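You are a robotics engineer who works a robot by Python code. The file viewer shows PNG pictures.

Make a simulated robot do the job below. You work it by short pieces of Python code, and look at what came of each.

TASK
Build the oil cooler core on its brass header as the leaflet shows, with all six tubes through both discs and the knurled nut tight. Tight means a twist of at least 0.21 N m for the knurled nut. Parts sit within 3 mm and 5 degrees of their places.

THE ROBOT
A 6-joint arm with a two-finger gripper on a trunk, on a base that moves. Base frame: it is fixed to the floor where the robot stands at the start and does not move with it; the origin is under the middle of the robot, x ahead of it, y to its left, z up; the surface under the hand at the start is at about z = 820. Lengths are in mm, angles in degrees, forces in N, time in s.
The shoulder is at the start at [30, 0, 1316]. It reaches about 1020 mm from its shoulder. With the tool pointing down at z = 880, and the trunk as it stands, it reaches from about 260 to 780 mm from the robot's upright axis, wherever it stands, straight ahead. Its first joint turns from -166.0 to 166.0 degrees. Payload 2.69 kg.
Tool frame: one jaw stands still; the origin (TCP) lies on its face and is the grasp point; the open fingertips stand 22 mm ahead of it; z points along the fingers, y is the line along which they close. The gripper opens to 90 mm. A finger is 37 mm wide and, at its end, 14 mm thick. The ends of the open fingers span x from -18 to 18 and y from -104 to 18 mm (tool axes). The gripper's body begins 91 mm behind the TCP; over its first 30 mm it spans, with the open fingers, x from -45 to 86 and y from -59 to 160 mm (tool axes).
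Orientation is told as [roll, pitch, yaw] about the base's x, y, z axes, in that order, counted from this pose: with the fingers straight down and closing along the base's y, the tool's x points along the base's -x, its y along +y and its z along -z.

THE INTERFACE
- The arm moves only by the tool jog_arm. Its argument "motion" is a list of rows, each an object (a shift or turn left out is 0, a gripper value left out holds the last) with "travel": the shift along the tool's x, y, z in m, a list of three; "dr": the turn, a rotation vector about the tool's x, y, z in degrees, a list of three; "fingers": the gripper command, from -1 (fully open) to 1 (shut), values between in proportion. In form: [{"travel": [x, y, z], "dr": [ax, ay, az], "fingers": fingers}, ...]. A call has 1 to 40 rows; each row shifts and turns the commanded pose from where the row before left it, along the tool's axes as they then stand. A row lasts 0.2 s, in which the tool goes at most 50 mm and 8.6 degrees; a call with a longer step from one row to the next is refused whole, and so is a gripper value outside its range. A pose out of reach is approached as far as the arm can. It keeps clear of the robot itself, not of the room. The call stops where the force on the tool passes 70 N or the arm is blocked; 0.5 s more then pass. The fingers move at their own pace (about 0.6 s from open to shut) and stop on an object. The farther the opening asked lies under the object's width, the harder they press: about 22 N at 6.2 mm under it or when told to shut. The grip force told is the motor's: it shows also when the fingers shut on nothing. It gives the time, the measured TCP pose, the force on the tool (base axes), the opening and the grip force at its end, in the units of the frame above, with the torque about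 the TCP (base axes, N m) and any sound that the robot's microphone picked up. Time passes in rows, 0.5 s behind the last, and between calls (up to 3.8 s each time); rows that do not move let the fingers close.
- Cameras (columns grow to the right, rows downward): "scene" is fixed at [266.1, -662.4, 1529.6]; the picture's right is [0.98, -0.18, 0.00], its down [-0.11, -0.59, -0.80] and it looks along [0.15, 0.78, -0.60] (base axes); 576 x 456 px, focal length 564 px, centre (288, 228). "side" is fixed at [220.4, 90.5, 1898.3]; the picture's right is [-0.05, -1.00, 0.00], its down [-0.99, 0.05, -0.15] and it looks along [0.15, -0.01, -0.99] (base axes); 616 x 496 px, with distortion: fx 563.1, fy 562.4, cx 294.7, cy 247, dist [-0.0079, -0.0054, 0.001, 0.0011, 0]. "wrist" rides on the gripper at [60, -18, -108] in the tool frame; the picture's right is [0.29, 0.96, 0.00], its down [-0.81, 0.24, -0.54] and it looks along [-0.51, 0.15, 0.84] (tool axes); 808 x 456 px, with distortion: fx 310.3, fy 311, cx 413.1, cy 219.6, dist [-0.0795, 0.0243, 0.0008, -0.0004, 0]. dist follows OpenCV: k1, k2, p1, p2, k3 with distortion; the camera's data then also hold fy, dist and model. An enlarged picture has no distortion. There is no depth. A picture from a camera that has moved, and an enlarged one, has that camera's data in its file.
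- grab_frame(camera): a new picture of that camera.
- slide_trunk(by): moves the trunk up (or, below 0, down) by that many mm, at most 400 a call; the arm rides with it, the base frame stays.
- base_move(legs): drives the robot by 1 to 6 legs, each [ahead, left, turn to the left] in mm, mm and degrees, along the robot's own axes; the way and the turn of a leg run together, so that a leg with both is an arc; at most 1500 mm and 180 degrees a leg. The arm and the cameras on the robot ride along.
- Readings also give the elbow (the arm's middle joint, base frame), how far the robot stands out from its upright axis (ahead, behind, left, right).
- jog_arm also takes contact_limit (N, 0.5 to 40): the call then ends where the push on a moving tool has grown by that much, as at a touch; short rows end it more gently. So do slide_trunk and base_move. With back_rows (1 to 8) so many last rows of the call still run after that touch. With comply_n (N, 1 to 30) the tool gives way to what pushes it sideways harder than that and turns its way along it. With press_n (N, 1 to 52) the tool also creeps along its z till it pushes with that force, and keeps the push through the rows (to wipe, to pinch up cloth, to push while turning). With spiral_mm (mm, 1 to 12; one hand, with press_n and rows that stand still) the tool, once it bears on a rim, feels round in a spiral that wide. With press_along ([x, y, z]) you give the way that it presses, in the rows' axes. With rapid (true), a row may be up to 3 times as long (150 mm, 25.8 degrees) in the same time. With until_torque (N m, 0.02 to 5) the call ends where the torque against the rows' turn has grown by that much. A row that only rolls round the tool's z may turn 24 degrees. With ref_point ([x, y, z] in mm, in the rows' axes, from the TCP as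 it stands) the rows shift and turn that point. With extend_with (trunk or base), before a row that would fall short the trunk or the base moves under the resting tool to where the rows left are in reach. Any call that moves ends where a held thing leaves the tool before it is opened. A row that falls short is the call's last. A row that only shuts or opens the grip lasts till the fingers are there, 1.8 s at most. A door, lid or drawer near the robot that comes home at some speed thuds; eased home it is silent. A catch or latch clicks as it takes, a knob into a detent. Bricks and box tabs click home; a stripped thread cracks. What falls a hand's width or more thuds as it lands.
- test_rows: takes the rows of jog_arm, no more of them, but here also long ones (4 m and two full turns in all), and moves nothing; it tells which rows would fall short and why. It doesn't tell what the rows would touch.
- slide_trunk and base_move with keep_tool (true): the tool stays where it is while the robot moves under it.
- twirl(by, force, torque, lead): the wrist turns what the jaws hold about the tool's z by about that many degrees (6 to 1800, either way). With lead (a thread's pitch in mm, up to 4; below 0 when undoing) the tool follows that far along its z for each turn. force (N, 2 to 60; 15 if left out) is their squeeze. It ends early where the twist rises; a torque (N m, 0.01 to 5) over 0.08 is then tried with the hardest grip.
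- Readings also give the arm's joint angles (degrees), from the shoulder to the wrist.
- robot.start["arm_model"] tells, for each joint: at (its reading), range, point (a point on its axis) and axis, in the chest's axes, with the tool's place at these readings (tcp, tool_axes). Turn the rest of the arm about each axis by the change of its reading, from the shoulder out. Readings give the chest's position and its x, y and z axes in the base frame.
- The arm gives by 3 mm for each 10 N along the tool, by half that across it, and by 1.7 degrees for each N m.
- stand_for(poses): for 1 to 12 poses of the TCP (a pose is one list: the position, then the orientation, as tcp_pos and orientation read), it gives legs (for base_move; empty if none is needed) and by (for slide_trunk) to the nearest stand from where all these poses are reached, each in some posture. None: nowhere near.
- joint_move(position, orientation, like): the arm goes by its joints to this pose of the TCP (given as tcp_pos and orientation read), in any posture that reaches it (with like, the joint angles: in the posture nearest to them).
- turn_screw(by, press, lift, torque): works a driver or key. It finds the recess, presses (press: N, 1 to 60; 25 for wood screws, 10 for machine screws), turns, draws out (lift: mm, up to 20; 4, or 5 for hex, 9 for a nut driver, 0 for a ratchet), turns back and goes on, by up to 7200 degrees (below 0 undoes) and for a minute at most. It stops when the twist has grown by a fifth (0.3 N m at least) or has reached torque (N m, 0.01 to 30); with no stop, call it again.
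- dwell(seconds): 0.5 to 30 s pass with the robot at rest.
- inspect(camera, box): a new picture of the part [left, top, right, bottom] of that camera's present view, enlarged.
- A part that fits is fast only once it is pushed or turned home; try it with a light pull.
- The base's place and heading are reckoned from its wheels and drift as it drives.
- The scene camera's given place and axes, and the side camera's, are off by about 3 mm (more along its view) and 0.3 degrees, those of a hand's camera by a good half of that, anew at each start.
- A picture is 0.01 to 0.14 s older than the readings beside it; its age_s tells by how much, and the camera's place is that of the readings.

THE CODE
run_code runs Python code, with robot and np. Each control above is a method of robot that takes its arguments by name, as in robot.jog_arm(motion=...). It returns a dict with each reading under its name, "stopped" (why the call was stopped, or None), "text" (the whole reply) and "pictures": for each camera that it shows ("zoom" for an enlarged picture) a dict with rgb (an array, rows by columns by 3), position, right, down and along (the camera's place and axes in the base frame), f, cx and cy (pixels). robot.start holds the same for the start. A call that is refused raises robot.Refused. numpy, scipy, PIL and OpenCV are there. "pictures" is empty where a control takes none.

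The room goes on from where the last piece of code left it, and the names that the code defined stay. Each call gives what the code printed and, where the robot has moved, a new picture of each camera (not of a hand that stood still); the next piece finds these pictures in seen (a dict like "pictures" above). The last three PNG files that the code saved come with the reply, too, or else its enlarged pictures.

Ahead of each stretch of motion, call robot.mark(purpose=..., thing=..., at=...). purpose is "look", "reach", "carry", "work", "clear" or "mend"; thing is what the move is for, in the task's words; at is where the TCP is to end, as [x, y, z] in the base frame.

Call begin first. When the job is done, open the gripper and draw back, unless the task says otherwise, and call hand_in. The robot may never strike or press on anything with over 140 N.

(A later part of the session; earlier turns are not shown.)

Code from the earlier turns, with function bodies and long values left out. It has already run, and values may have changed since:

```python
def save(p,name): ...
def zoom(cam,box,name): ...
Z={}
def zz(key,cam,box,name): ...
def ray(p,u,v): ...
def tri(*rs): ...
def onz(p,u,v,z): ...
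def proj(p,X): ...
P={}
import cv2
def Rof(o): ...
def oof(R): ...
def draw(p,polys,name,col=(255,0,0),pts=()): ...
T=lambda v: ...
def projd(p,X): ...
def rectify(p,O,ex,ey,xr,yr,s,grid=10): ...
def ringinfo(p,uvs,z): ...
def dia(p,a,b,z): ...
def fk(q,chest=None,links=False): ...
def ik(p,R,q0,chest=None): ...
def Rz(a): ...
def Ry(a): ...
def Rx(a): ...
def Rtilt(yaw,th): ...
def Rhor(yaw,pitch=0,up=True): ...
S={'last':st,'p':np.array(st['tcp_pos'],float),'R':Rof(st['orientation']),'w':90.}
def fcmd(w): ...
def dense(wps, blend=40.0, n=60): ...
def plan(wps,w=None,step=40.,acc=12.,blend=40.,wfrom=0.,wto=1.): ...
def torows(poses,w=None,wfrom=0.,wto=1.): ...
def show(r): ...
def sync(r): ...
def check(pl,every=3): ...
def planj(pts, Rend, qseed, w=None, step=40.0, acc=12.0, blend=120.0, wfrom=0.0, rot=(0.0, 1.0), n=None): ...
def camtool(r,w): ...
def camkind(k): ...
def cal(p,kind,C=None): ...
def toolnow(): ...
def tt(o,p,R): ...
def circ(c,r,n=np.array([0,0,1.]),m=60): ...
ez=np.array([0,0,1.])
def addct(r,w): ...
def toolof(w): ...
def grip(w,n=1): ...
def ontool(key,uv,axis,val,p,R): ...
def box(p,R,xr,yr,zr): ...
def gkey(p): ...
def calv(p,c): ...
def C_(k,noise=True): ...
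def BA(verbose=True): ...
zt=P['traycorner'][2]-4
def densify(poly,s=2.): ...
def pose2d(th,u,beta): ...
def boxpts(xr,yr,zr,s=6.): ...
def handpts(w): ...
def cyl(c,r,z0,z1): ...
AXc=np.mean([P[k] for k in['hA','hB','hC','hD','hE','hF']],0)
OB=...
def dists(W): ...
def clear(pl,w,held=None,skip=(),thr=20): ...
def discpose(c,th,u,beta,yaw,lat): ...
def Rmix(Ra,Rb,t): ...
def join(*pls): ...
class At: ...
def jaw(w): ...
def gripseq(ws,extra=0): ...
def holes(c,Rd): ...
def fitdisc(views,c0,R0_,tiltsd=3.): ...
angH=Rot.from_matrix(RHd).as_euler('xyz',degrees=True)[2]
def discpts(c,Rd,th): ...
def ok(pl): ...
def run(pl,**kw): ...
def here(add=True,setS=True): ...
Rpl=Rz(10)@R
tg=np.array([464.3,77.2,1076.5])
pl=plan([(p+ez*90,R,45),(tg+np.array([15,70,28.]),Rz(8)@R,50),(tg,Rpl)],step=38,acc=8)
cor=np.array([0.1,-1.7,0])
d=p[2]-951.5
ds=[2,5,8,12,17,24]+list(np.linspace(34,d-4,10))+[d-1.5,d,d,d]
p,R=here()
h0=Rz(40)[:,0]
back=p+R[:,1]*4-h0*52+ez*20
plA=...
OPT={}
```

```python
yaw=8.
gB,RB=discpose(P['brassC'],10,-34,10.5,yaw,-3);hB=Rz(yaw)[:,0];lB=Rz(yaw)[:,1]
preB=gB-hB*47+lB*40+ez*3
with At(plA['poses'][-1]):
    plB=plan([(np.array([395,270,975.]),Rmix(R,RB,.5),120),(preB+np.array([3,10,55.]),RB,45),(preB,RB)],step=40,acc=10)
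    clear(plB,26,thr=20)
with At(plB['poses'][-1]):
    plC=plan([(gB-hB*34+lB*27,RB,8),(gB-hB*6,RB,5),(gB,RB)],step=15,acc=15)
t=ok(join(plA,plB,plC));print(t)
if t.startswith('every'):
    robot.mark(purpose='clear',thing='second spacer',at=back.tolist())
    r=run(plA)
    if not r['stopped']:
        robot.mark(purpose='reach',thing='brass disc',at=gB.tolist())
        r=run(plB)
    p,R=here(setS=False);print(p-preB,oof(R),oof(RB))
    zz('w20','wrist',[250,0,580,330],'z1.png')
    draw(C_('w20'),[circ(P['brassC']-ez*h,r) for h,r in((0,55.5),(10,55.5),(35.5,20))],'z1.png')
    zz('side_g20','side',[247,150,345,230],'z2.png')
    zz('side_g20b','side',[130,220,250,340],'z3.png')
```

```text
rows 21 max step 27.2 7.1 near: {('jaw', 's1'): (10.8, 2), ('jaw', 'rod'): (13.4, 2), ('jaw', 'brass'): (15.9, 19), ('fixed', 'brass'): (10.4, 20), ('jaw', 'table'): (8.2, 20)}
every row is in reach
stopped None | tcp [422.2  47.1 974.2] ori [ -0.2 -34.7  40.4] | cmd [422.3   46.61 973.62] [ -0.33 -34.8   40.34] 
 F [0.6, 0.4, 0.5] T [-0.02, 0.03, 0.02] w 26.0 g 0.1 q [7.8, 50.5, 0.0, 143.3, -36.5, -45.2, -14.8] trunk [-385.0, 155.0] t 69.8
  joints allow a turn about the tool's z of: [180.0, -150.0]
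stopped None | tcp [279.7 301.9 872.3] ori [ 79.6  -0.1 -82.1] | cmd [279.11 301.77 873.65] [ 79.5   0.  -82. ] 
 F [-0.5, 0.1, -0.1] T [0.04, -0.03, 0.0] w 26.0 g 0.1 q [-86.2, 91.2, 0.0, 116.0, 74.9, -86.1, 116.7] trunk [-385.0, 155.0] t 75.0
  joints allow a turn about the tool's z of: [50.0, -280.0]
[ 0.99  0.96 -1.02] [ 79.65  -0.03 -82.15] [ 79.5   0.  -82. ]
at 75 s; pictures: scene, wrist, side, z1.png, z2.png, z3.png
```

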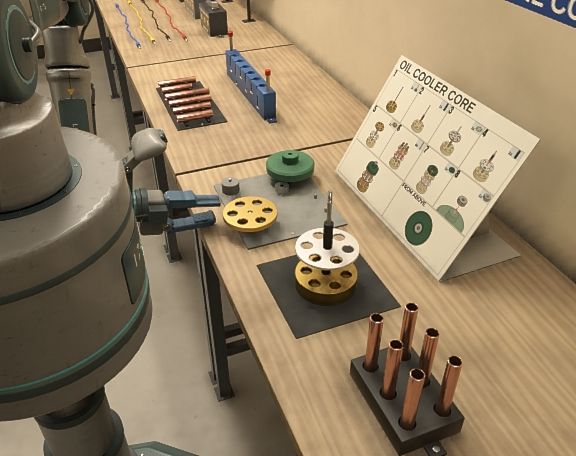

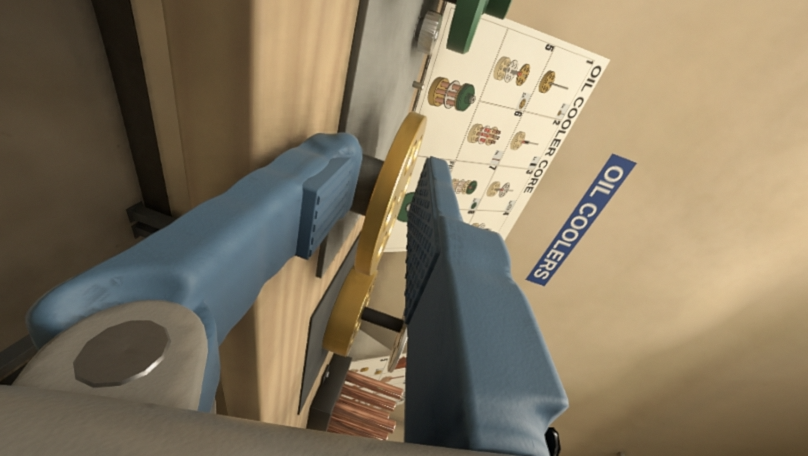

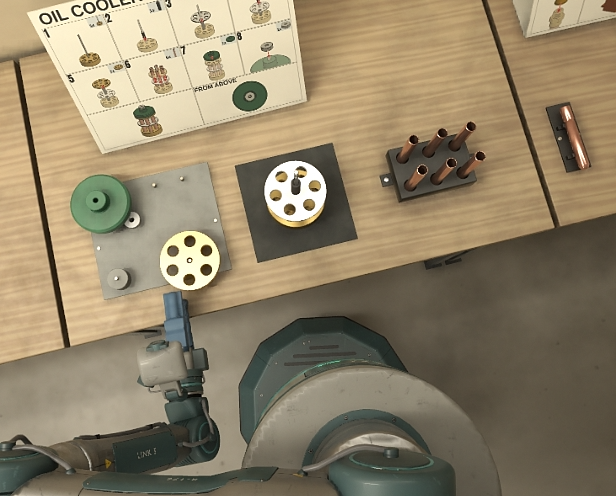

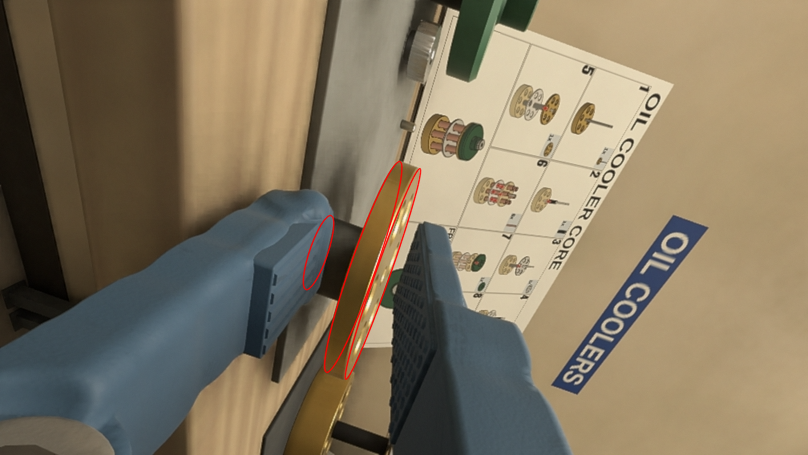

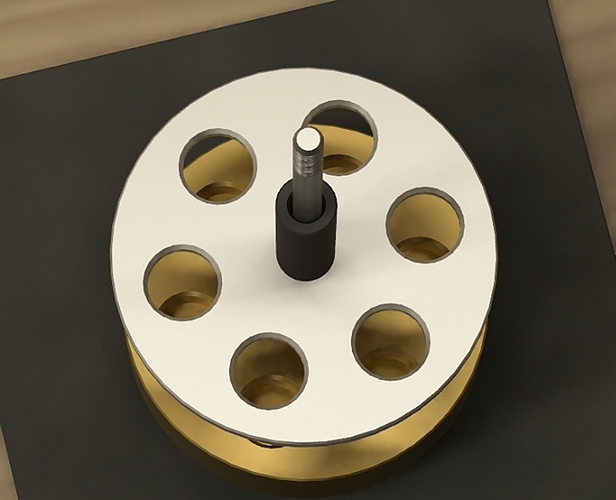

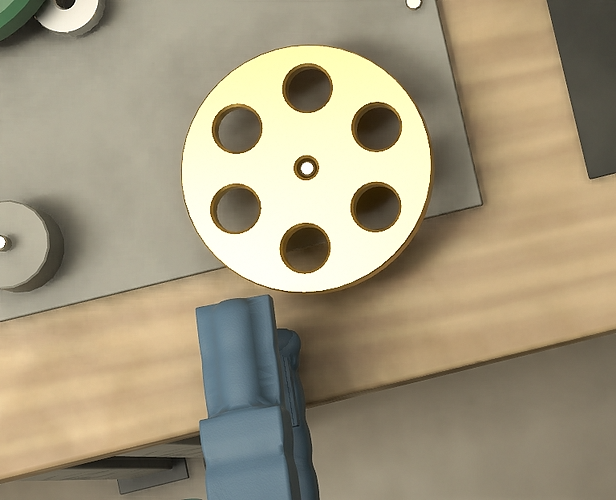

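```python
p,R=here()
pl=plan([(gB-hB*34+lB*27,RB,8),(gB-hB*6,RB,5),(gB-hB*.3,RB)],step=5,acc=5)
r=run(pl,contact_limit=5)
p,R=here(setS=False);print(p-gB,oof(R),oof(RB),R.T@(P['brassC']-p))
zz('w21','wrist',[250,0,580,330],'z1.png')
zz('scene_g21','scene',[165,165,285,260],'z2.png')
zz('side_g21','side',[143,221,237,301],'z3.png')
```

```text
stopped stopped in row 13: the force on the tool changed by as much as was asked; the commanded pose now lies on the row's line, as far along as the tool got | tcp [328.1 269.6 870.3] ori [ 79.3  -0.2 -82.1] | cmd [328.1 269.6 870.3] [ 79.3  -0.2 -82.1] 
 F [-0.2, -0.2, -0.5] T [0.01, -0.01, 0.02] w 26.0 g 0.0 q [-74.3, 92.9, 0.0, 118.3, 64.3, -92.8, 118.3] trunk [-385.0, 155.0] t 78.4
  joints allow a turn about the tool's z of: [50.0, -290.0] | stopped in row 13: the force on the tool changed by as much as was asked; the commanded pose now lies on the row's line, as far along as the tool got
[-2.42  0.47 -0.68] [ 79.32  -0.22 -82.07] [ 79.5   0.  -82. ] [ 2.27 -2.62 34.69]
at 78 s; pictures: scene, wrist, side, z1.png, z2.png, z3.png
```

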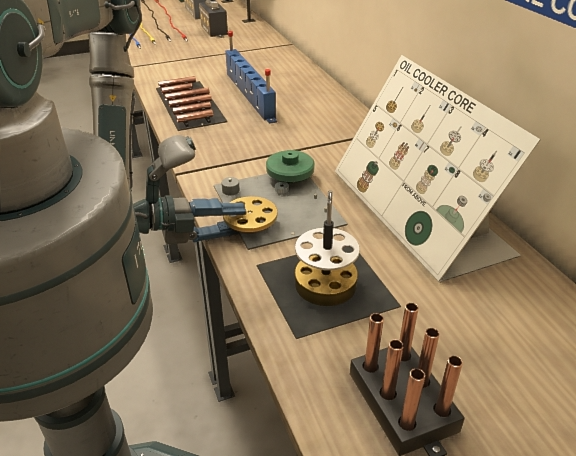

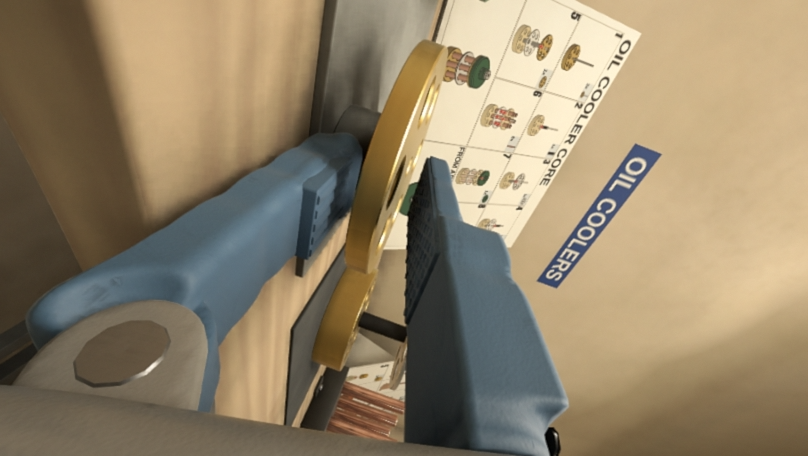

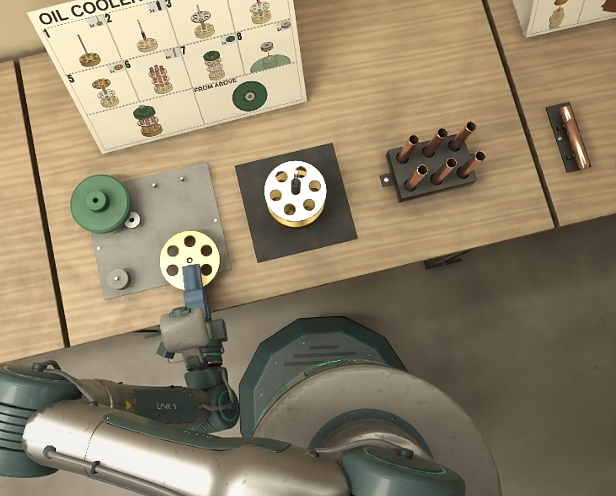

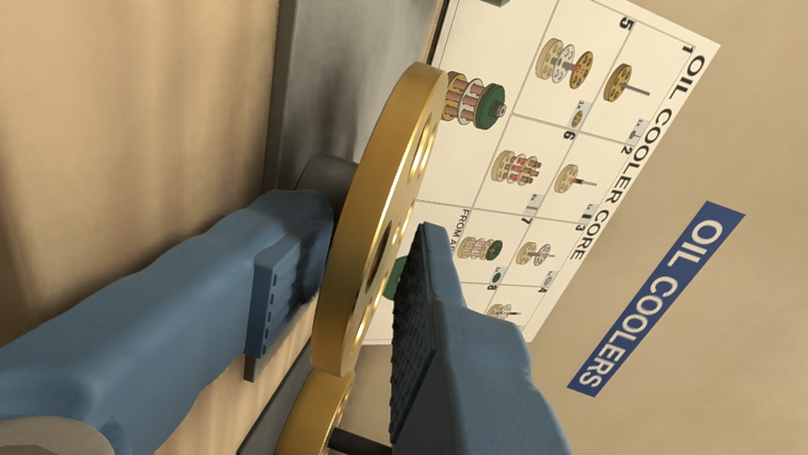

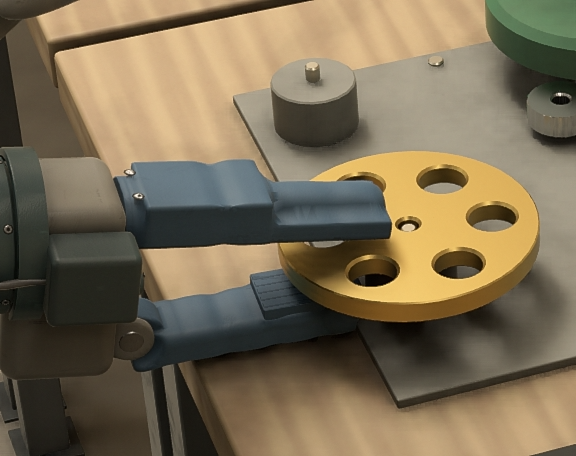

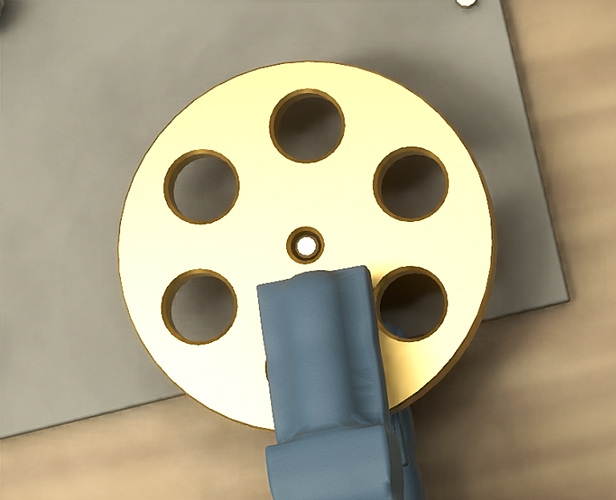

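```python
p,R=here()
r=run(gripseq([22.3,18.6,15,11.3,0],1))
p,R=here(setS=False);print(p-gB,oof(R))
zz('w22','wrist',[250,0,580,330],'z1.png')
zz('scene_g22','scene',[195,170,291,246],'z2.png')
zz('side_g22','side',[143,221,237,301],'z3.png')
```

```text
stopped None | tcp [328.7 269.3 871.5] ori [ 78.7   0.1 -82.1] | cmd [328.81 269.18 869.97] [ 79.32  -0.22 -82.07] 
 F [0.6, 0.2, -0.6] T [-0.05, 0.22, -0.03] w 9.6 g 22.5 q [-74.4, 92.5, 0.0, 118.8, 64.1, -92.3, 118.6] trunk [-385.0, 155.0] t 81.0
  mean force: [0.46, 0.01, -0.92] | joints allow a turn about the tool's z of: [50.0, -290.0]
[-2.73  1.57  1.  ] [ 78.7    0.08 -82.01]
at 81 s; pictures: scene, wrist, side, z1.png, z2.png, z3.png
```

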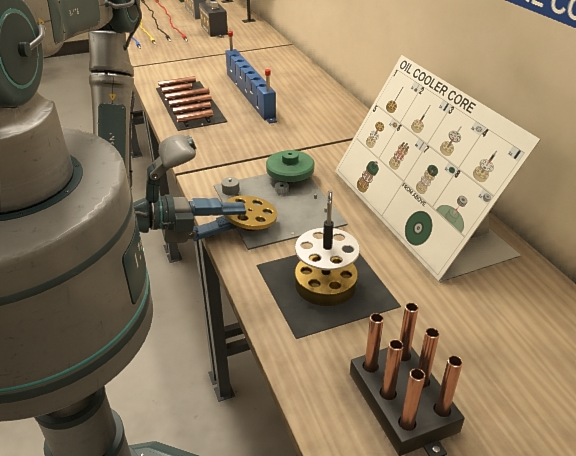

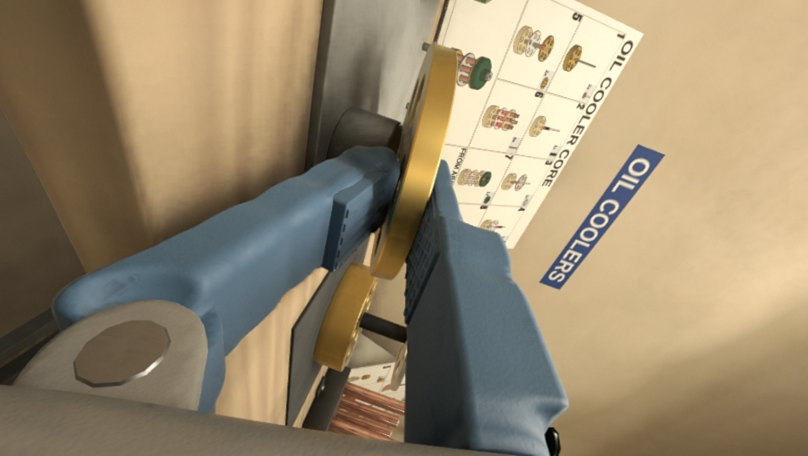

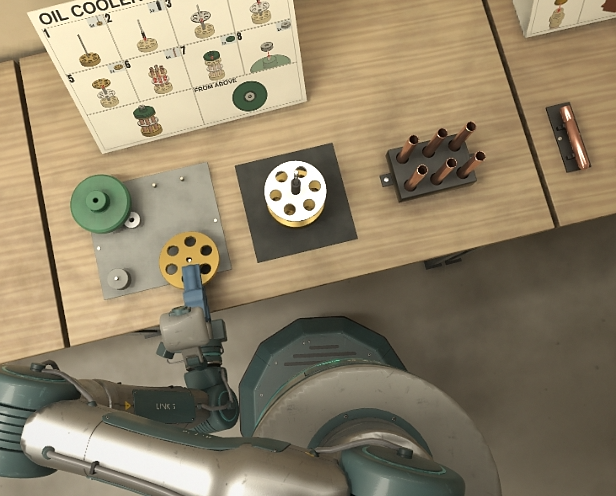

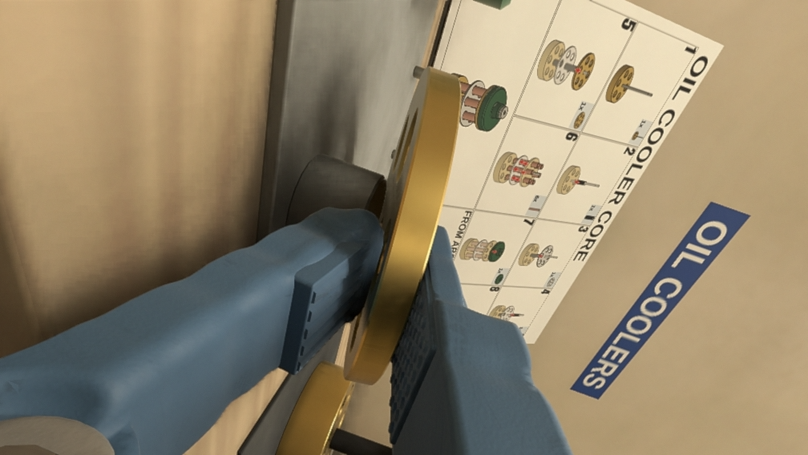

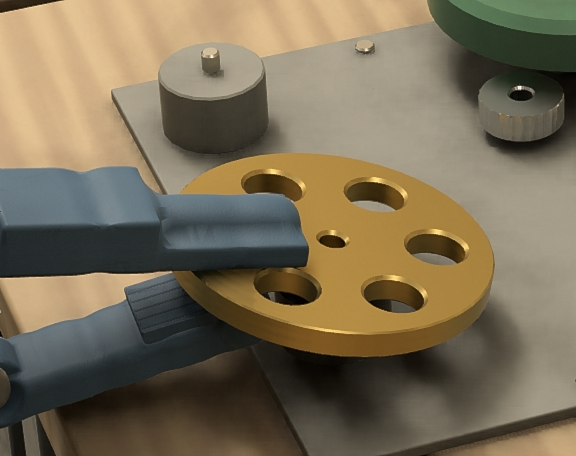

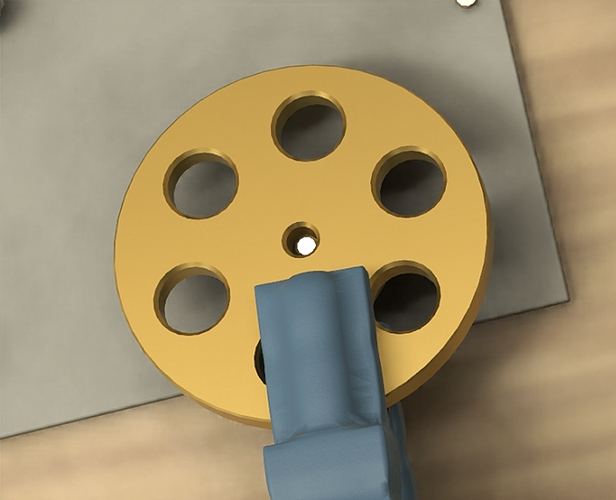

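```python
cB,RBd=fitdisc({'side_g22':[(300.5,240),(309,125.5),(409,182),(200.5,183.5),(191.5,298.5)],'scene_g22':[(333,239),(376.5,193),(436.5,246),(394.5,294)]},P['brassC']+ez*4,Rz(8)@Ry(11)@Rz(-10))
p,R=here()
H={'c':R.T@(cB-p),'R':R.T@RBd};print(H['c'],H['R'][:,2])
v=Rhor(0)@H['R'][:,0];yawP=angH-60-np.degrees(np.arctan2(v[1],v[0]));print(yawP)
RP=Rhor(yawP);tg=np.array([AXc[0],AXc[1],1027.4+10+10])-RP@H['c']
robot.mark(purpose='carry',thing='brass disc',at=tg.tolist())
r=run(torows([(p+ez*d,R) for d in(1.5,3,5,7,9,11,12,12,12,12)]))
p,R=here(setS=False);print(p-gB,oof(R))
zz('w23','wrist',[250,0,580,330],'z1.png')
zz('scene_g23','scene',[195,170,291,246],'z2.png')
zz('side_g23','side',[143,221,237,301],'z3.png')
```

```text
disc [362.75 276.69 864.95] xyz angles [-1.44 10.57 -2.9 ] rms 0.23
[ 1.59  0.25 35.45] [-0.01  1.   -0.01]
-68.25818811813978
stopped None | tcp [326.8 267.5 884.6] ori [ 79.2  -0.2 -82. ] | cmd [328.5  270.27 883.65] [ 78.7    0.08 -82.01] 
 F [-0.1, 0.1, -6.6] T [-0.06, 0.19, 0.0] w 9.6 g 21.8 q [-74.7, 91.1, 0.0, 120.6, 64.7, -92.7, 118.8] trunk [-385.0, 155.0] t 83.1
  mean force: [0.1, 0.21, -6.42] | joints allow a turn about the tool's z of: [50.0, -290.0]
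[-4.1  -0.94 13.86] [ 79.18  -0.26 -82.02]
at 83 s; pictures: scene, wrist, side, z1.png, z2.png, z3.png
```

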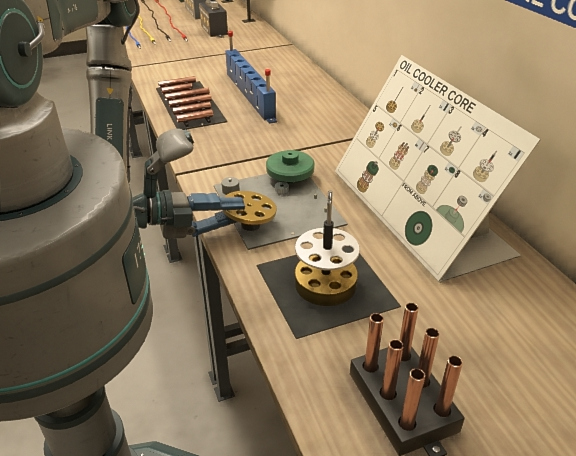

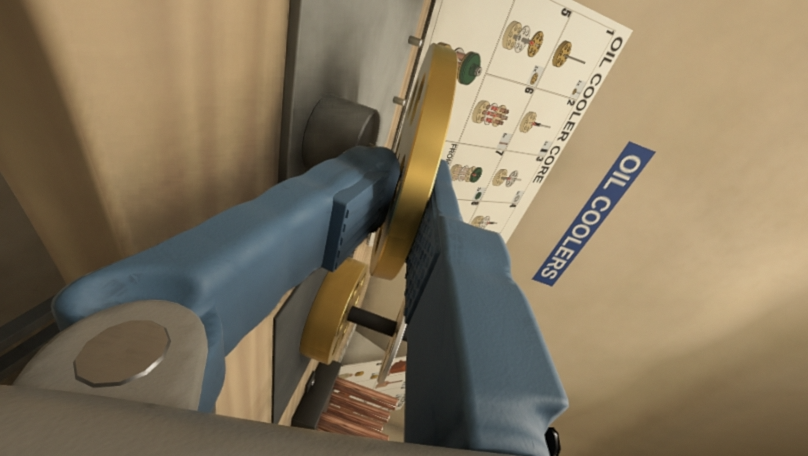

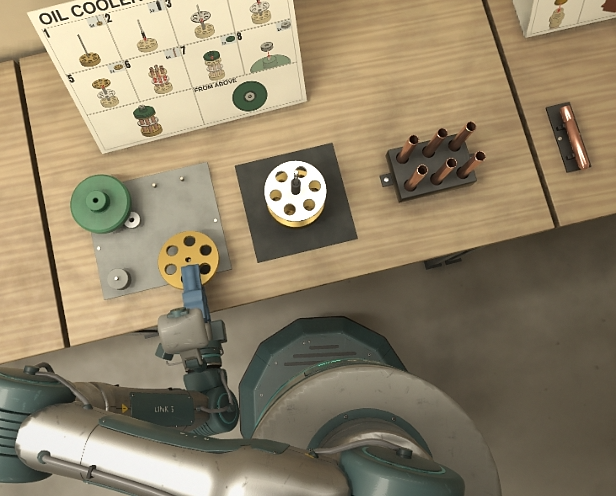

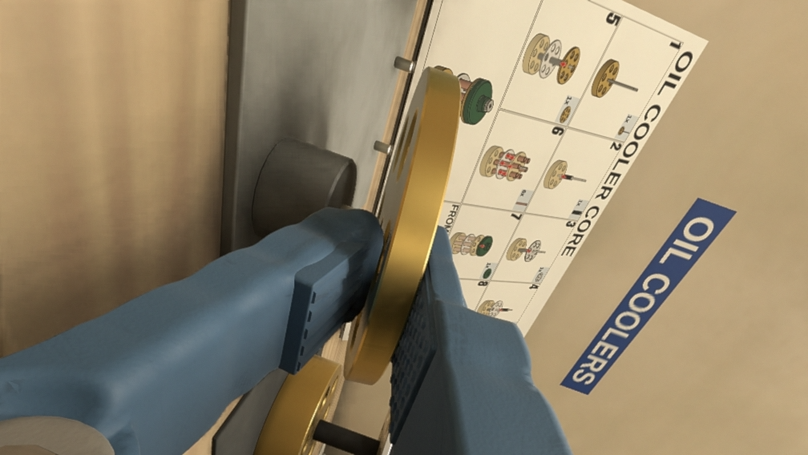

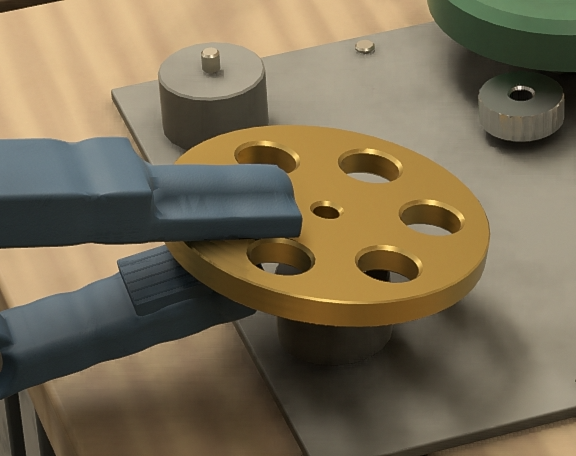

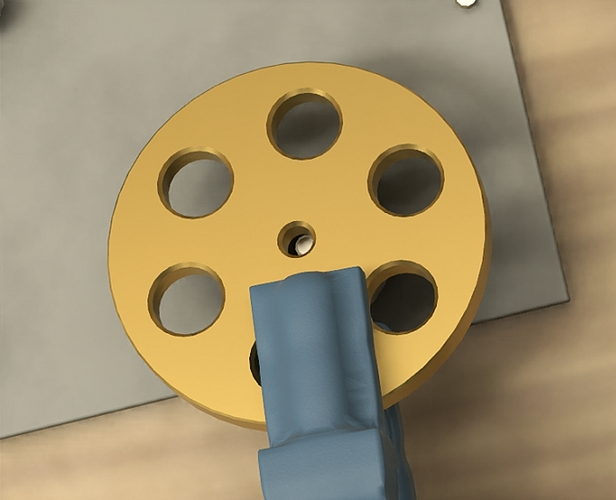

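```python
OB.pop('brass')
p,R=here()
held=discpts(H['c'],H['R'],10)
pl=plan([(p+ez*50+np.array([5,0,0]),Rmix(R,RP,.08),35),(np.array([405,205,1058.]),Rmix(R,RP,.72),60),(tg,RP)],step=24,acc=4)
clear(pl,10,held)
with At(pl['poses'][-1]): dn=torows([(tg-ez*d,RP) for d in(36,72)]+[(tg-ez*70-RP[:,2]*60,RP)]);clear(dn,22,thr=30)
t=ok(join(pl,dn));print(t)
if t.startswith('every'):
    r=run(pl)
    p,R=here(setS=False);print(p-tg,oof(R),oof(RP),p+R@H['c']-P['rodtop'])
    zz('w24','wrist',[250,0,580,330],'z1.png')
    zz('scene_g24','scene',[283,145,379,221],'z2.png')
    zz('side_g24','side',[245,128,347,211],'z3.png')
```

```text
rows 24 max step 20.7 4.2 near: {('jaw', 'pedB'): (17.7, 0), ('held', 'pedB'): (14.3, 0), ('held', 'pinB'): (9.4, 0), ('held', 'rod'): (10.4, 22)}
rows 3 max step 60.0 0.0 near: {('fixed', 'rod'): (10.5, 1), ('jaw', 'rod'): (17.6, 1), ('jaw', 's1'): (13.3, 1), ('fixed', 's1'): (11.4, 1), ('jaw', 'white'): (16.8, 1)}
every row is in reach
stopped None | tcp [ 456.6  104.9 1045.2] ori [  89.8    0.1 -157.9] | cmd [ 457.95  105.9  1047.15] [  90.      0.   -158.26] 
 F [0.3, -0.5, -7.0] T [0.2, 0.07, 0.02] w 9.6 g 21.4 q [-44.0, 69.9, 0.0, 105.3, 111.8, -91.6, 85.9] trunk [-385.0, 155.0] t 88.4
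  joints allow a turn about the tool's z of: [80.0, -250.0]
[-0.47 -0.76 -2.11] [  89.77    0.11 -157.92] [  90.      0.   -158.26] [-0.5  -0.81 17.73]
at 88 s; pictures: scene, wrist, side, z1.png, z2.png, z3.png
```

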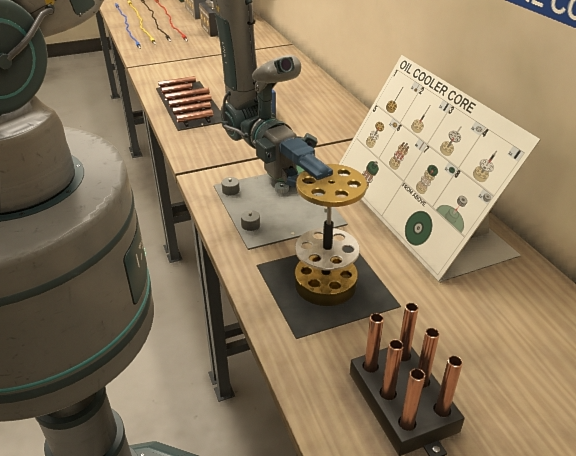

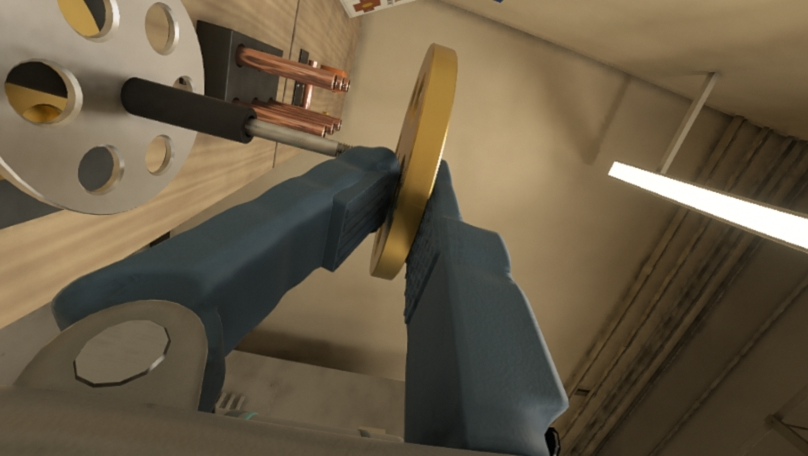

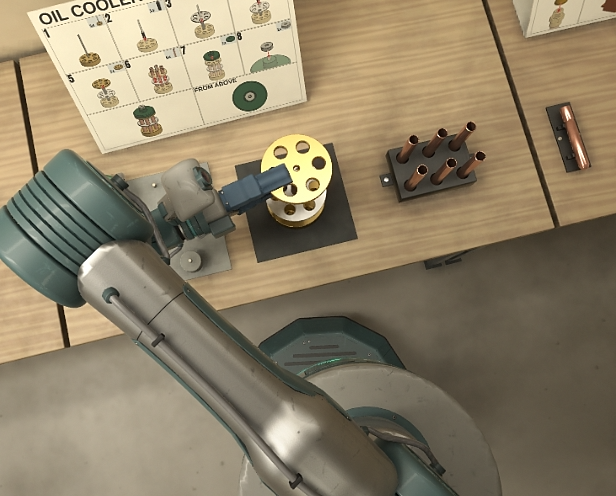

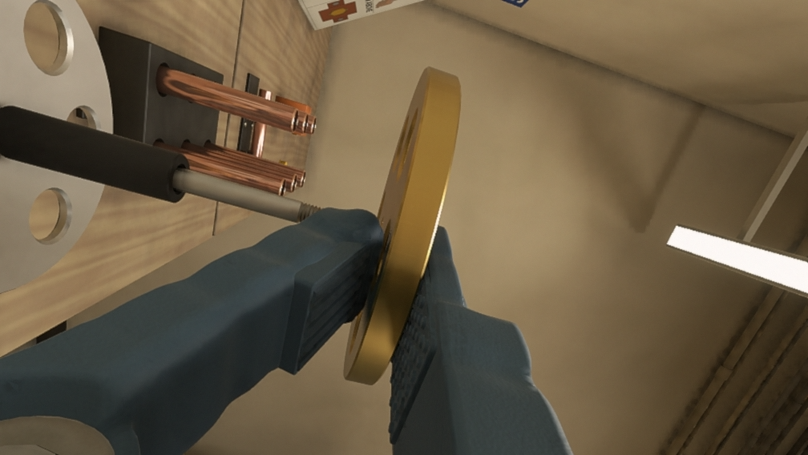

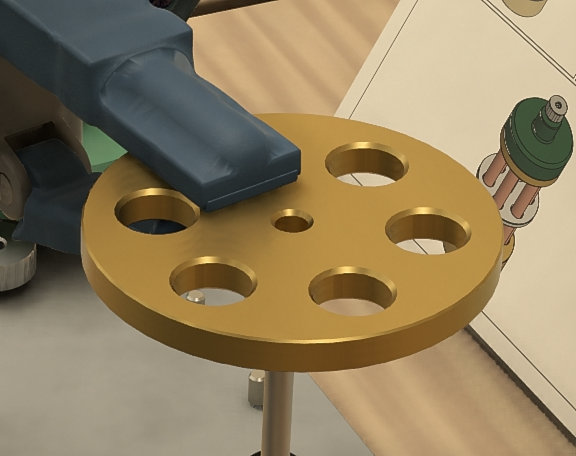

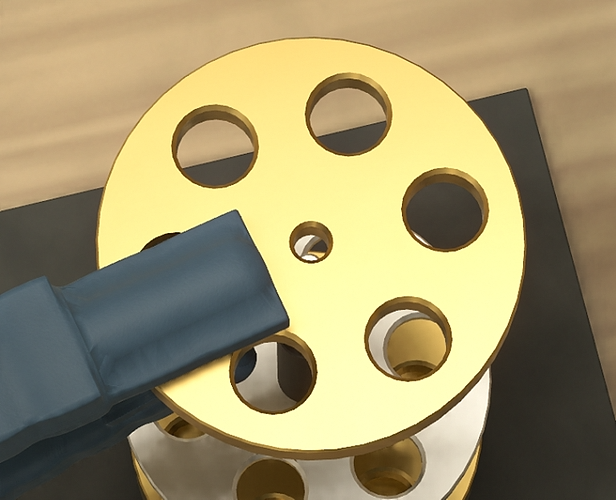

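```python
c,Rd=fitdisc({'side_g24':[(311,242),(348.5,114),(215,146),(445.5,210),(408,338.5),(273,371.5)],'scene_g24':[(292,220.5),(367.5,163.5),(428,230.5),(353,290),(213.5,280.5),(157,211)]},p+R@H['c'],R@H['R'])
rt2,e=tri(ray(C_('side_head'),308.5,106.5),ray(C_('scene_sp'),442,282));print(rt2,e,c-rt2,c-AXc)
```

```text
disc [ 473.9    72.97 1046.04] xyz angles [  0.14   0.24 -78.62] rms 0.42
[ 472.82   73.61 1027.47] [0.06346793312710433, 0.06346793312707913] [ 1.08 -0.64 18.57] [  1.34  -0.59 192.72]
at 88 s; pictures: none, as the robot has not moved
```

```python
p,R=here();H={'c':R.T@(c-p),'R':R.T@Rd}
R2=Rz(-0.35)@R;c2=np.array([472.7,73.6,c[2]])
r=run(torows([(c2-ez*d-R2@H['c'],R2) for d in(2,4.5,6.5)]))
p,R=here(setS=False);print(p+R@H['c'],oof(R))
zz('scene_g25','scene',[283,145,379,221],'z2.png')
zz('side_g25','side',[245,128,347,211],'z3.png')
def track(k0,k1,uvs,hs=34,sr=40):
    a=cv2.cvtColor(np.asarray(Z[k0]['rgb']).astype(np.uint8),cv2.COLOR_RGB2GRAY);b=cv2.cvtColor(np.asarray(Z[k1]['rgb']).astype(np.uint8),cv2.COLOR_RGB2GRAY);out=[]
    for u,v in uvs:
        iu,iv=int(u),int(v);t=a[iv-hs:iv+hs,iu-hs:iu+hs];s=b[iv-hs-sr:iv+hs+sr,iu-hs-sr:iu+hs+sr]
        m=cv2.matchTemplate(s,t,cv2.TM_CCOEFF_NORMED);_,mx,_,l=cv2.minMaxLoc(m);out.append((u+l[0]-sr,v+l[1]-sr))
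    return out
print(track('side_g24','side_g25',[(311,242)]),track('scene_g24','scene_g25',[(292,220.5)]))
```

```text
stopped None | tcp [ 457.3  107.7 1039.1] ori [  89.6    0.1 -158.6] | cmd [ 456.48  105.87 1038.54] [  89.77    0.11 -158.27] 
 F [0.2, -0.1, -6.8] T [0.24, 0.08, 0.01] w 9.6 g 22.2 q [-44.1, 70.9, 0.0, 104.1, 112.5, -91.6, 85.7] trunk [-385.0, 155.0] t 89.6
  joints allow a turn about the tool's z of: [80.0, -250.0]
[ 472.82   74.92 1039.93] [  89.68    0.11 -158.5 ]
[(306, 254)] [(285, 238.5)]
at 90 s; pictures: scene, wrist, side, z2.png, z3.png
```

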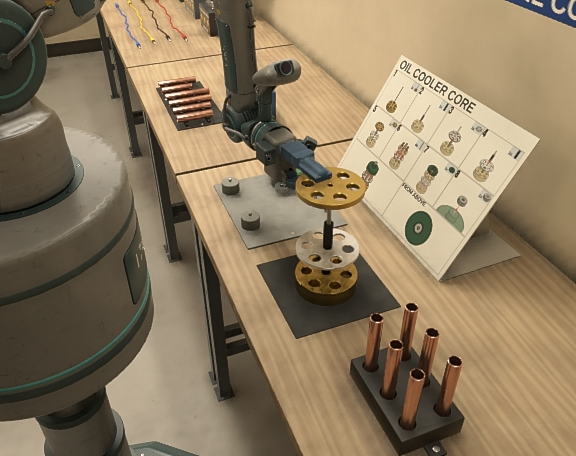

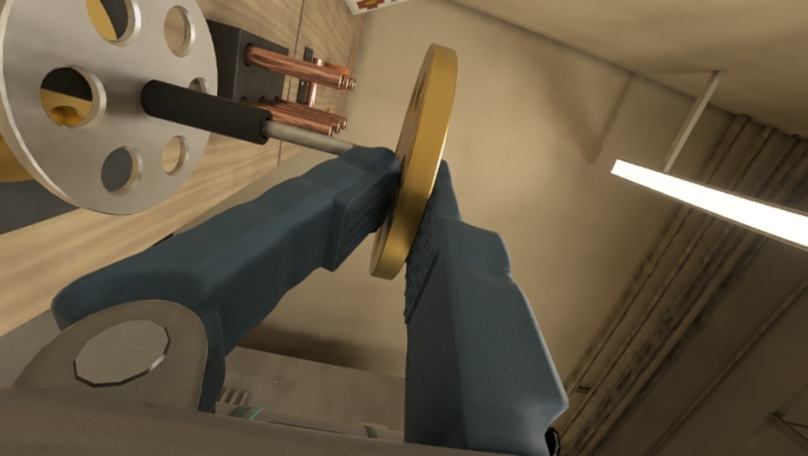

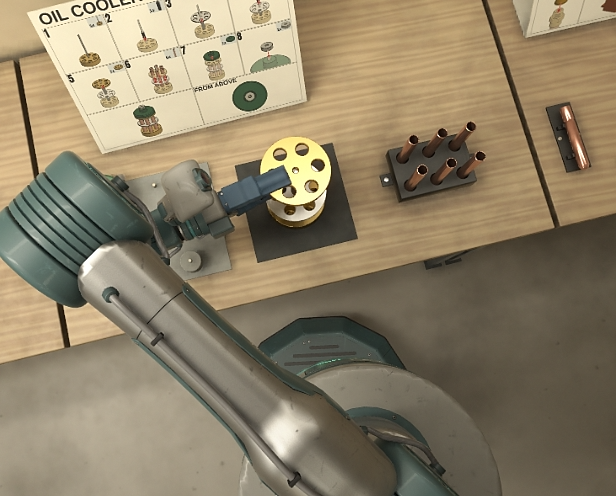

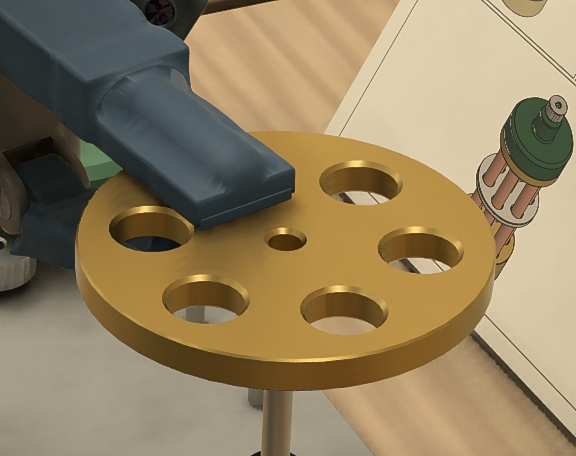

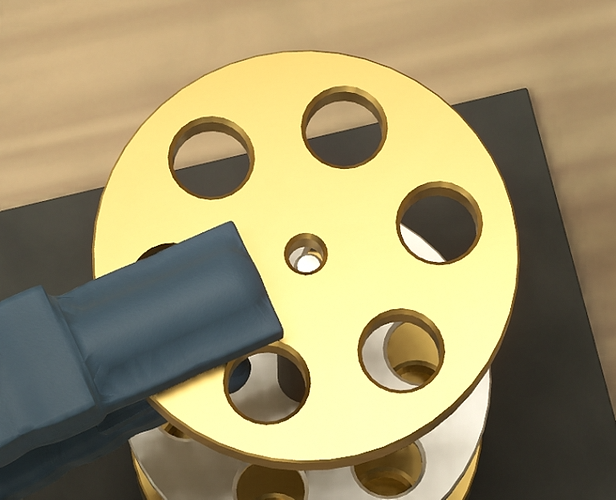

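```python
c,Rd=fitdisc({'side_g25':[(306,254),(344.5,127),(211,157.5),(439,223),(401.5,350.5),(267,382.5)],'scene_g25':[(285.5,239),(361,182.5),(420.5,250),(345,309.5),(206.5,298.5),(151,228.5)]},p+R@H['c'],R@H['R'])
p,R=here();H={'c':R.T@(c-p),'R':R.T@Rd}
cor=np.array([472.65-c[0],73.6-c[1],0]);print(cor)
d=c[2]-977.5
ds=[1.5,4,7,10,14,20,28,36,44,52,d-4,d-1.5,d,d,d]
r=run(torows([(p+cor-ez*x,R) for x in ds]),contact_limit=5)
p,R=here(setS=False);print(p+R@H['c'],oof(R))
zz('w26','wrist',[250,0,580,330],'z1.png')
zz('scene_g26','scene',[281,180,377,256],'z2.png')
zz('side_g26','side',[245,140,347,223],'z3.png')
```

```text
disc [ 472.71   74.35 1039.47] xyz angles [ -0.04   0.42 -79.02] rms 0.41
[-0.06 -0.75  0.  ]
stopped stopped in row 8: the force on the tool changed by as much as was asked; the commanded pose now lies on the row's line, as far along as the tool got | tcp [ 457.1  106.1 1015. ] ori [  89.6    0.1 -158.6] | cmd [ 457.1  106.1 1015. ] [  89.6    0.1 -158.6] 
 F [-1.3, -0.9, -7.2] T [0.22, 0.13, -0.04] w 9.6 g 22.0 q [-44.0, 74.2, 0.0, 101.5, 112.5, -91.4, 86.3] trunk [-385.0, 155.0] t 91.9
  joints allow a turn about the tool's z of: [80.0, -250.0] | stopped in row 8: the force on the tool changed by as much as was asked; the commanded pose now lies on the row's line, as far along as the tool got
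[ 472.59   73.28 1015.53] [  89.65    0.17 -158.58]
at 92 s; pictures: scene, wrist, side, z1.png, z2.png, z3.png
```

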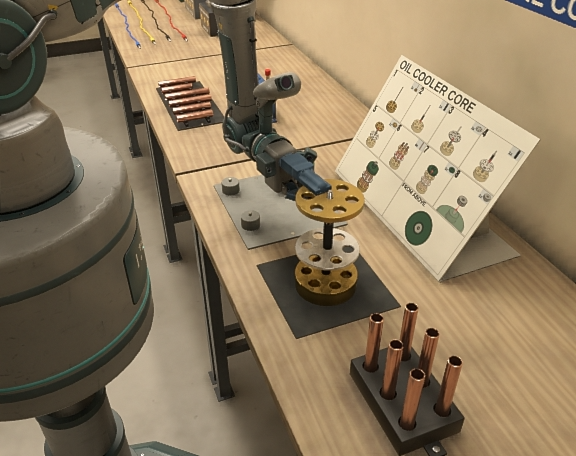

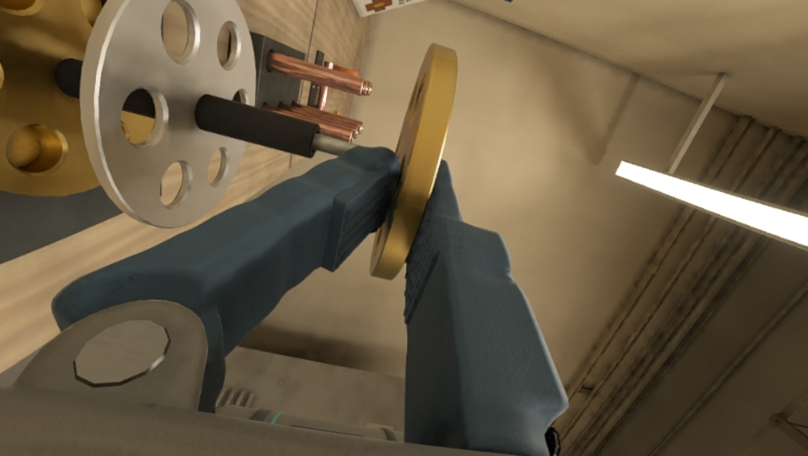

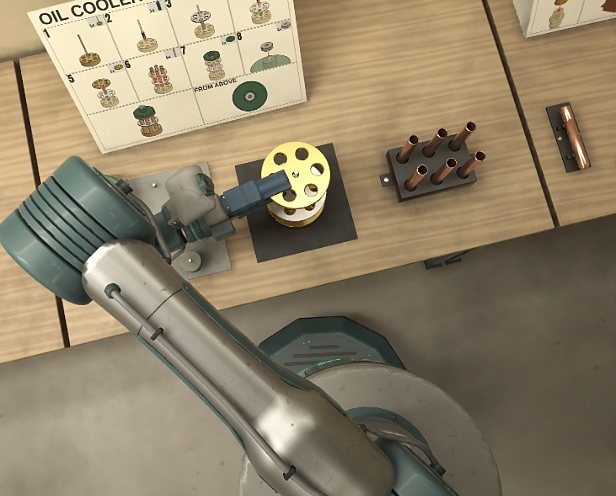

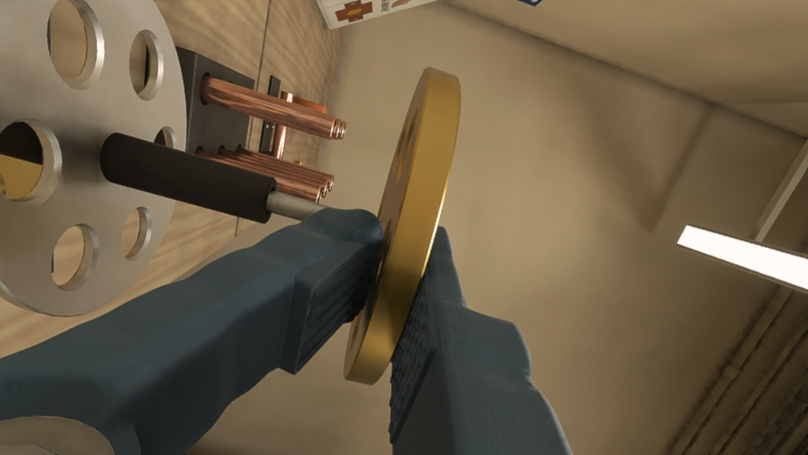

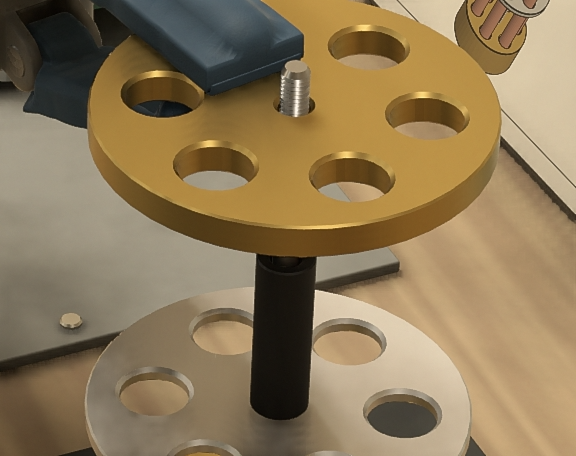

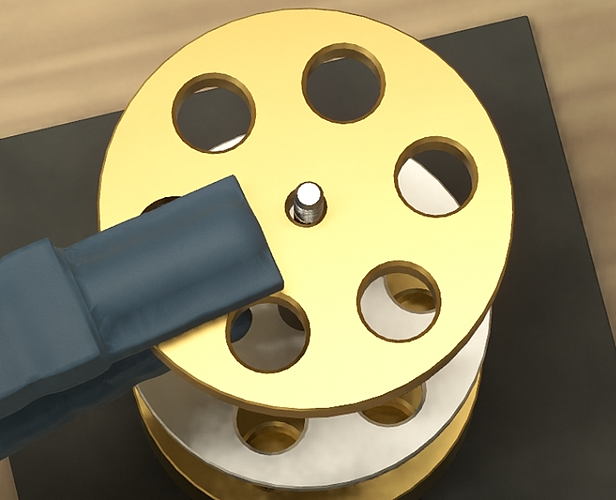

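```python
p,R=here()
cor=np.array([-0.4,-0.4,0]);d=39.3
ds=[3,7,12,17,22,27,32,36,38,d,d,d,d]
r=run(torows([(p+cor-ez*x,R) for x in ds]),contact_limit=8)
p,R=here(setS=False);print(p+R@H['c'],oof(R))
zz('w27','wrist',[330,30,530,230],'z1.png')
zz('scene_g27','scene',[281,185,377,261],'z2.png')
zz('side_g27','side',[245,140,347,223],'z3.png')
```

```text
stopped None | tcp [455.7 106.1 976.1] ori [  89.6    0.1 -158.5] | cmd [456.26 105.8  975.76] [  89.65    0.17 -158.58] 
 F [0.3, 0.7, -6.2] T [0.2, 0.08, -0.01] w 9.6 g 22.3 q [-44.0, 79.5, 0.0, 97.0, 112.4, -91.0, 87.2] trunk [-385.0, 155.0] t 94.6
  mean force: [-0.25, 0.34, -6.69] | joints allow a turn about the tool's z of: [80.0, -250.0]
[472.99  73.57 977.01] [  89.68    0.11 -158.49]
at 95 s; pictures: scene, wrist, side, z1.png, z2.png, z3.png
```

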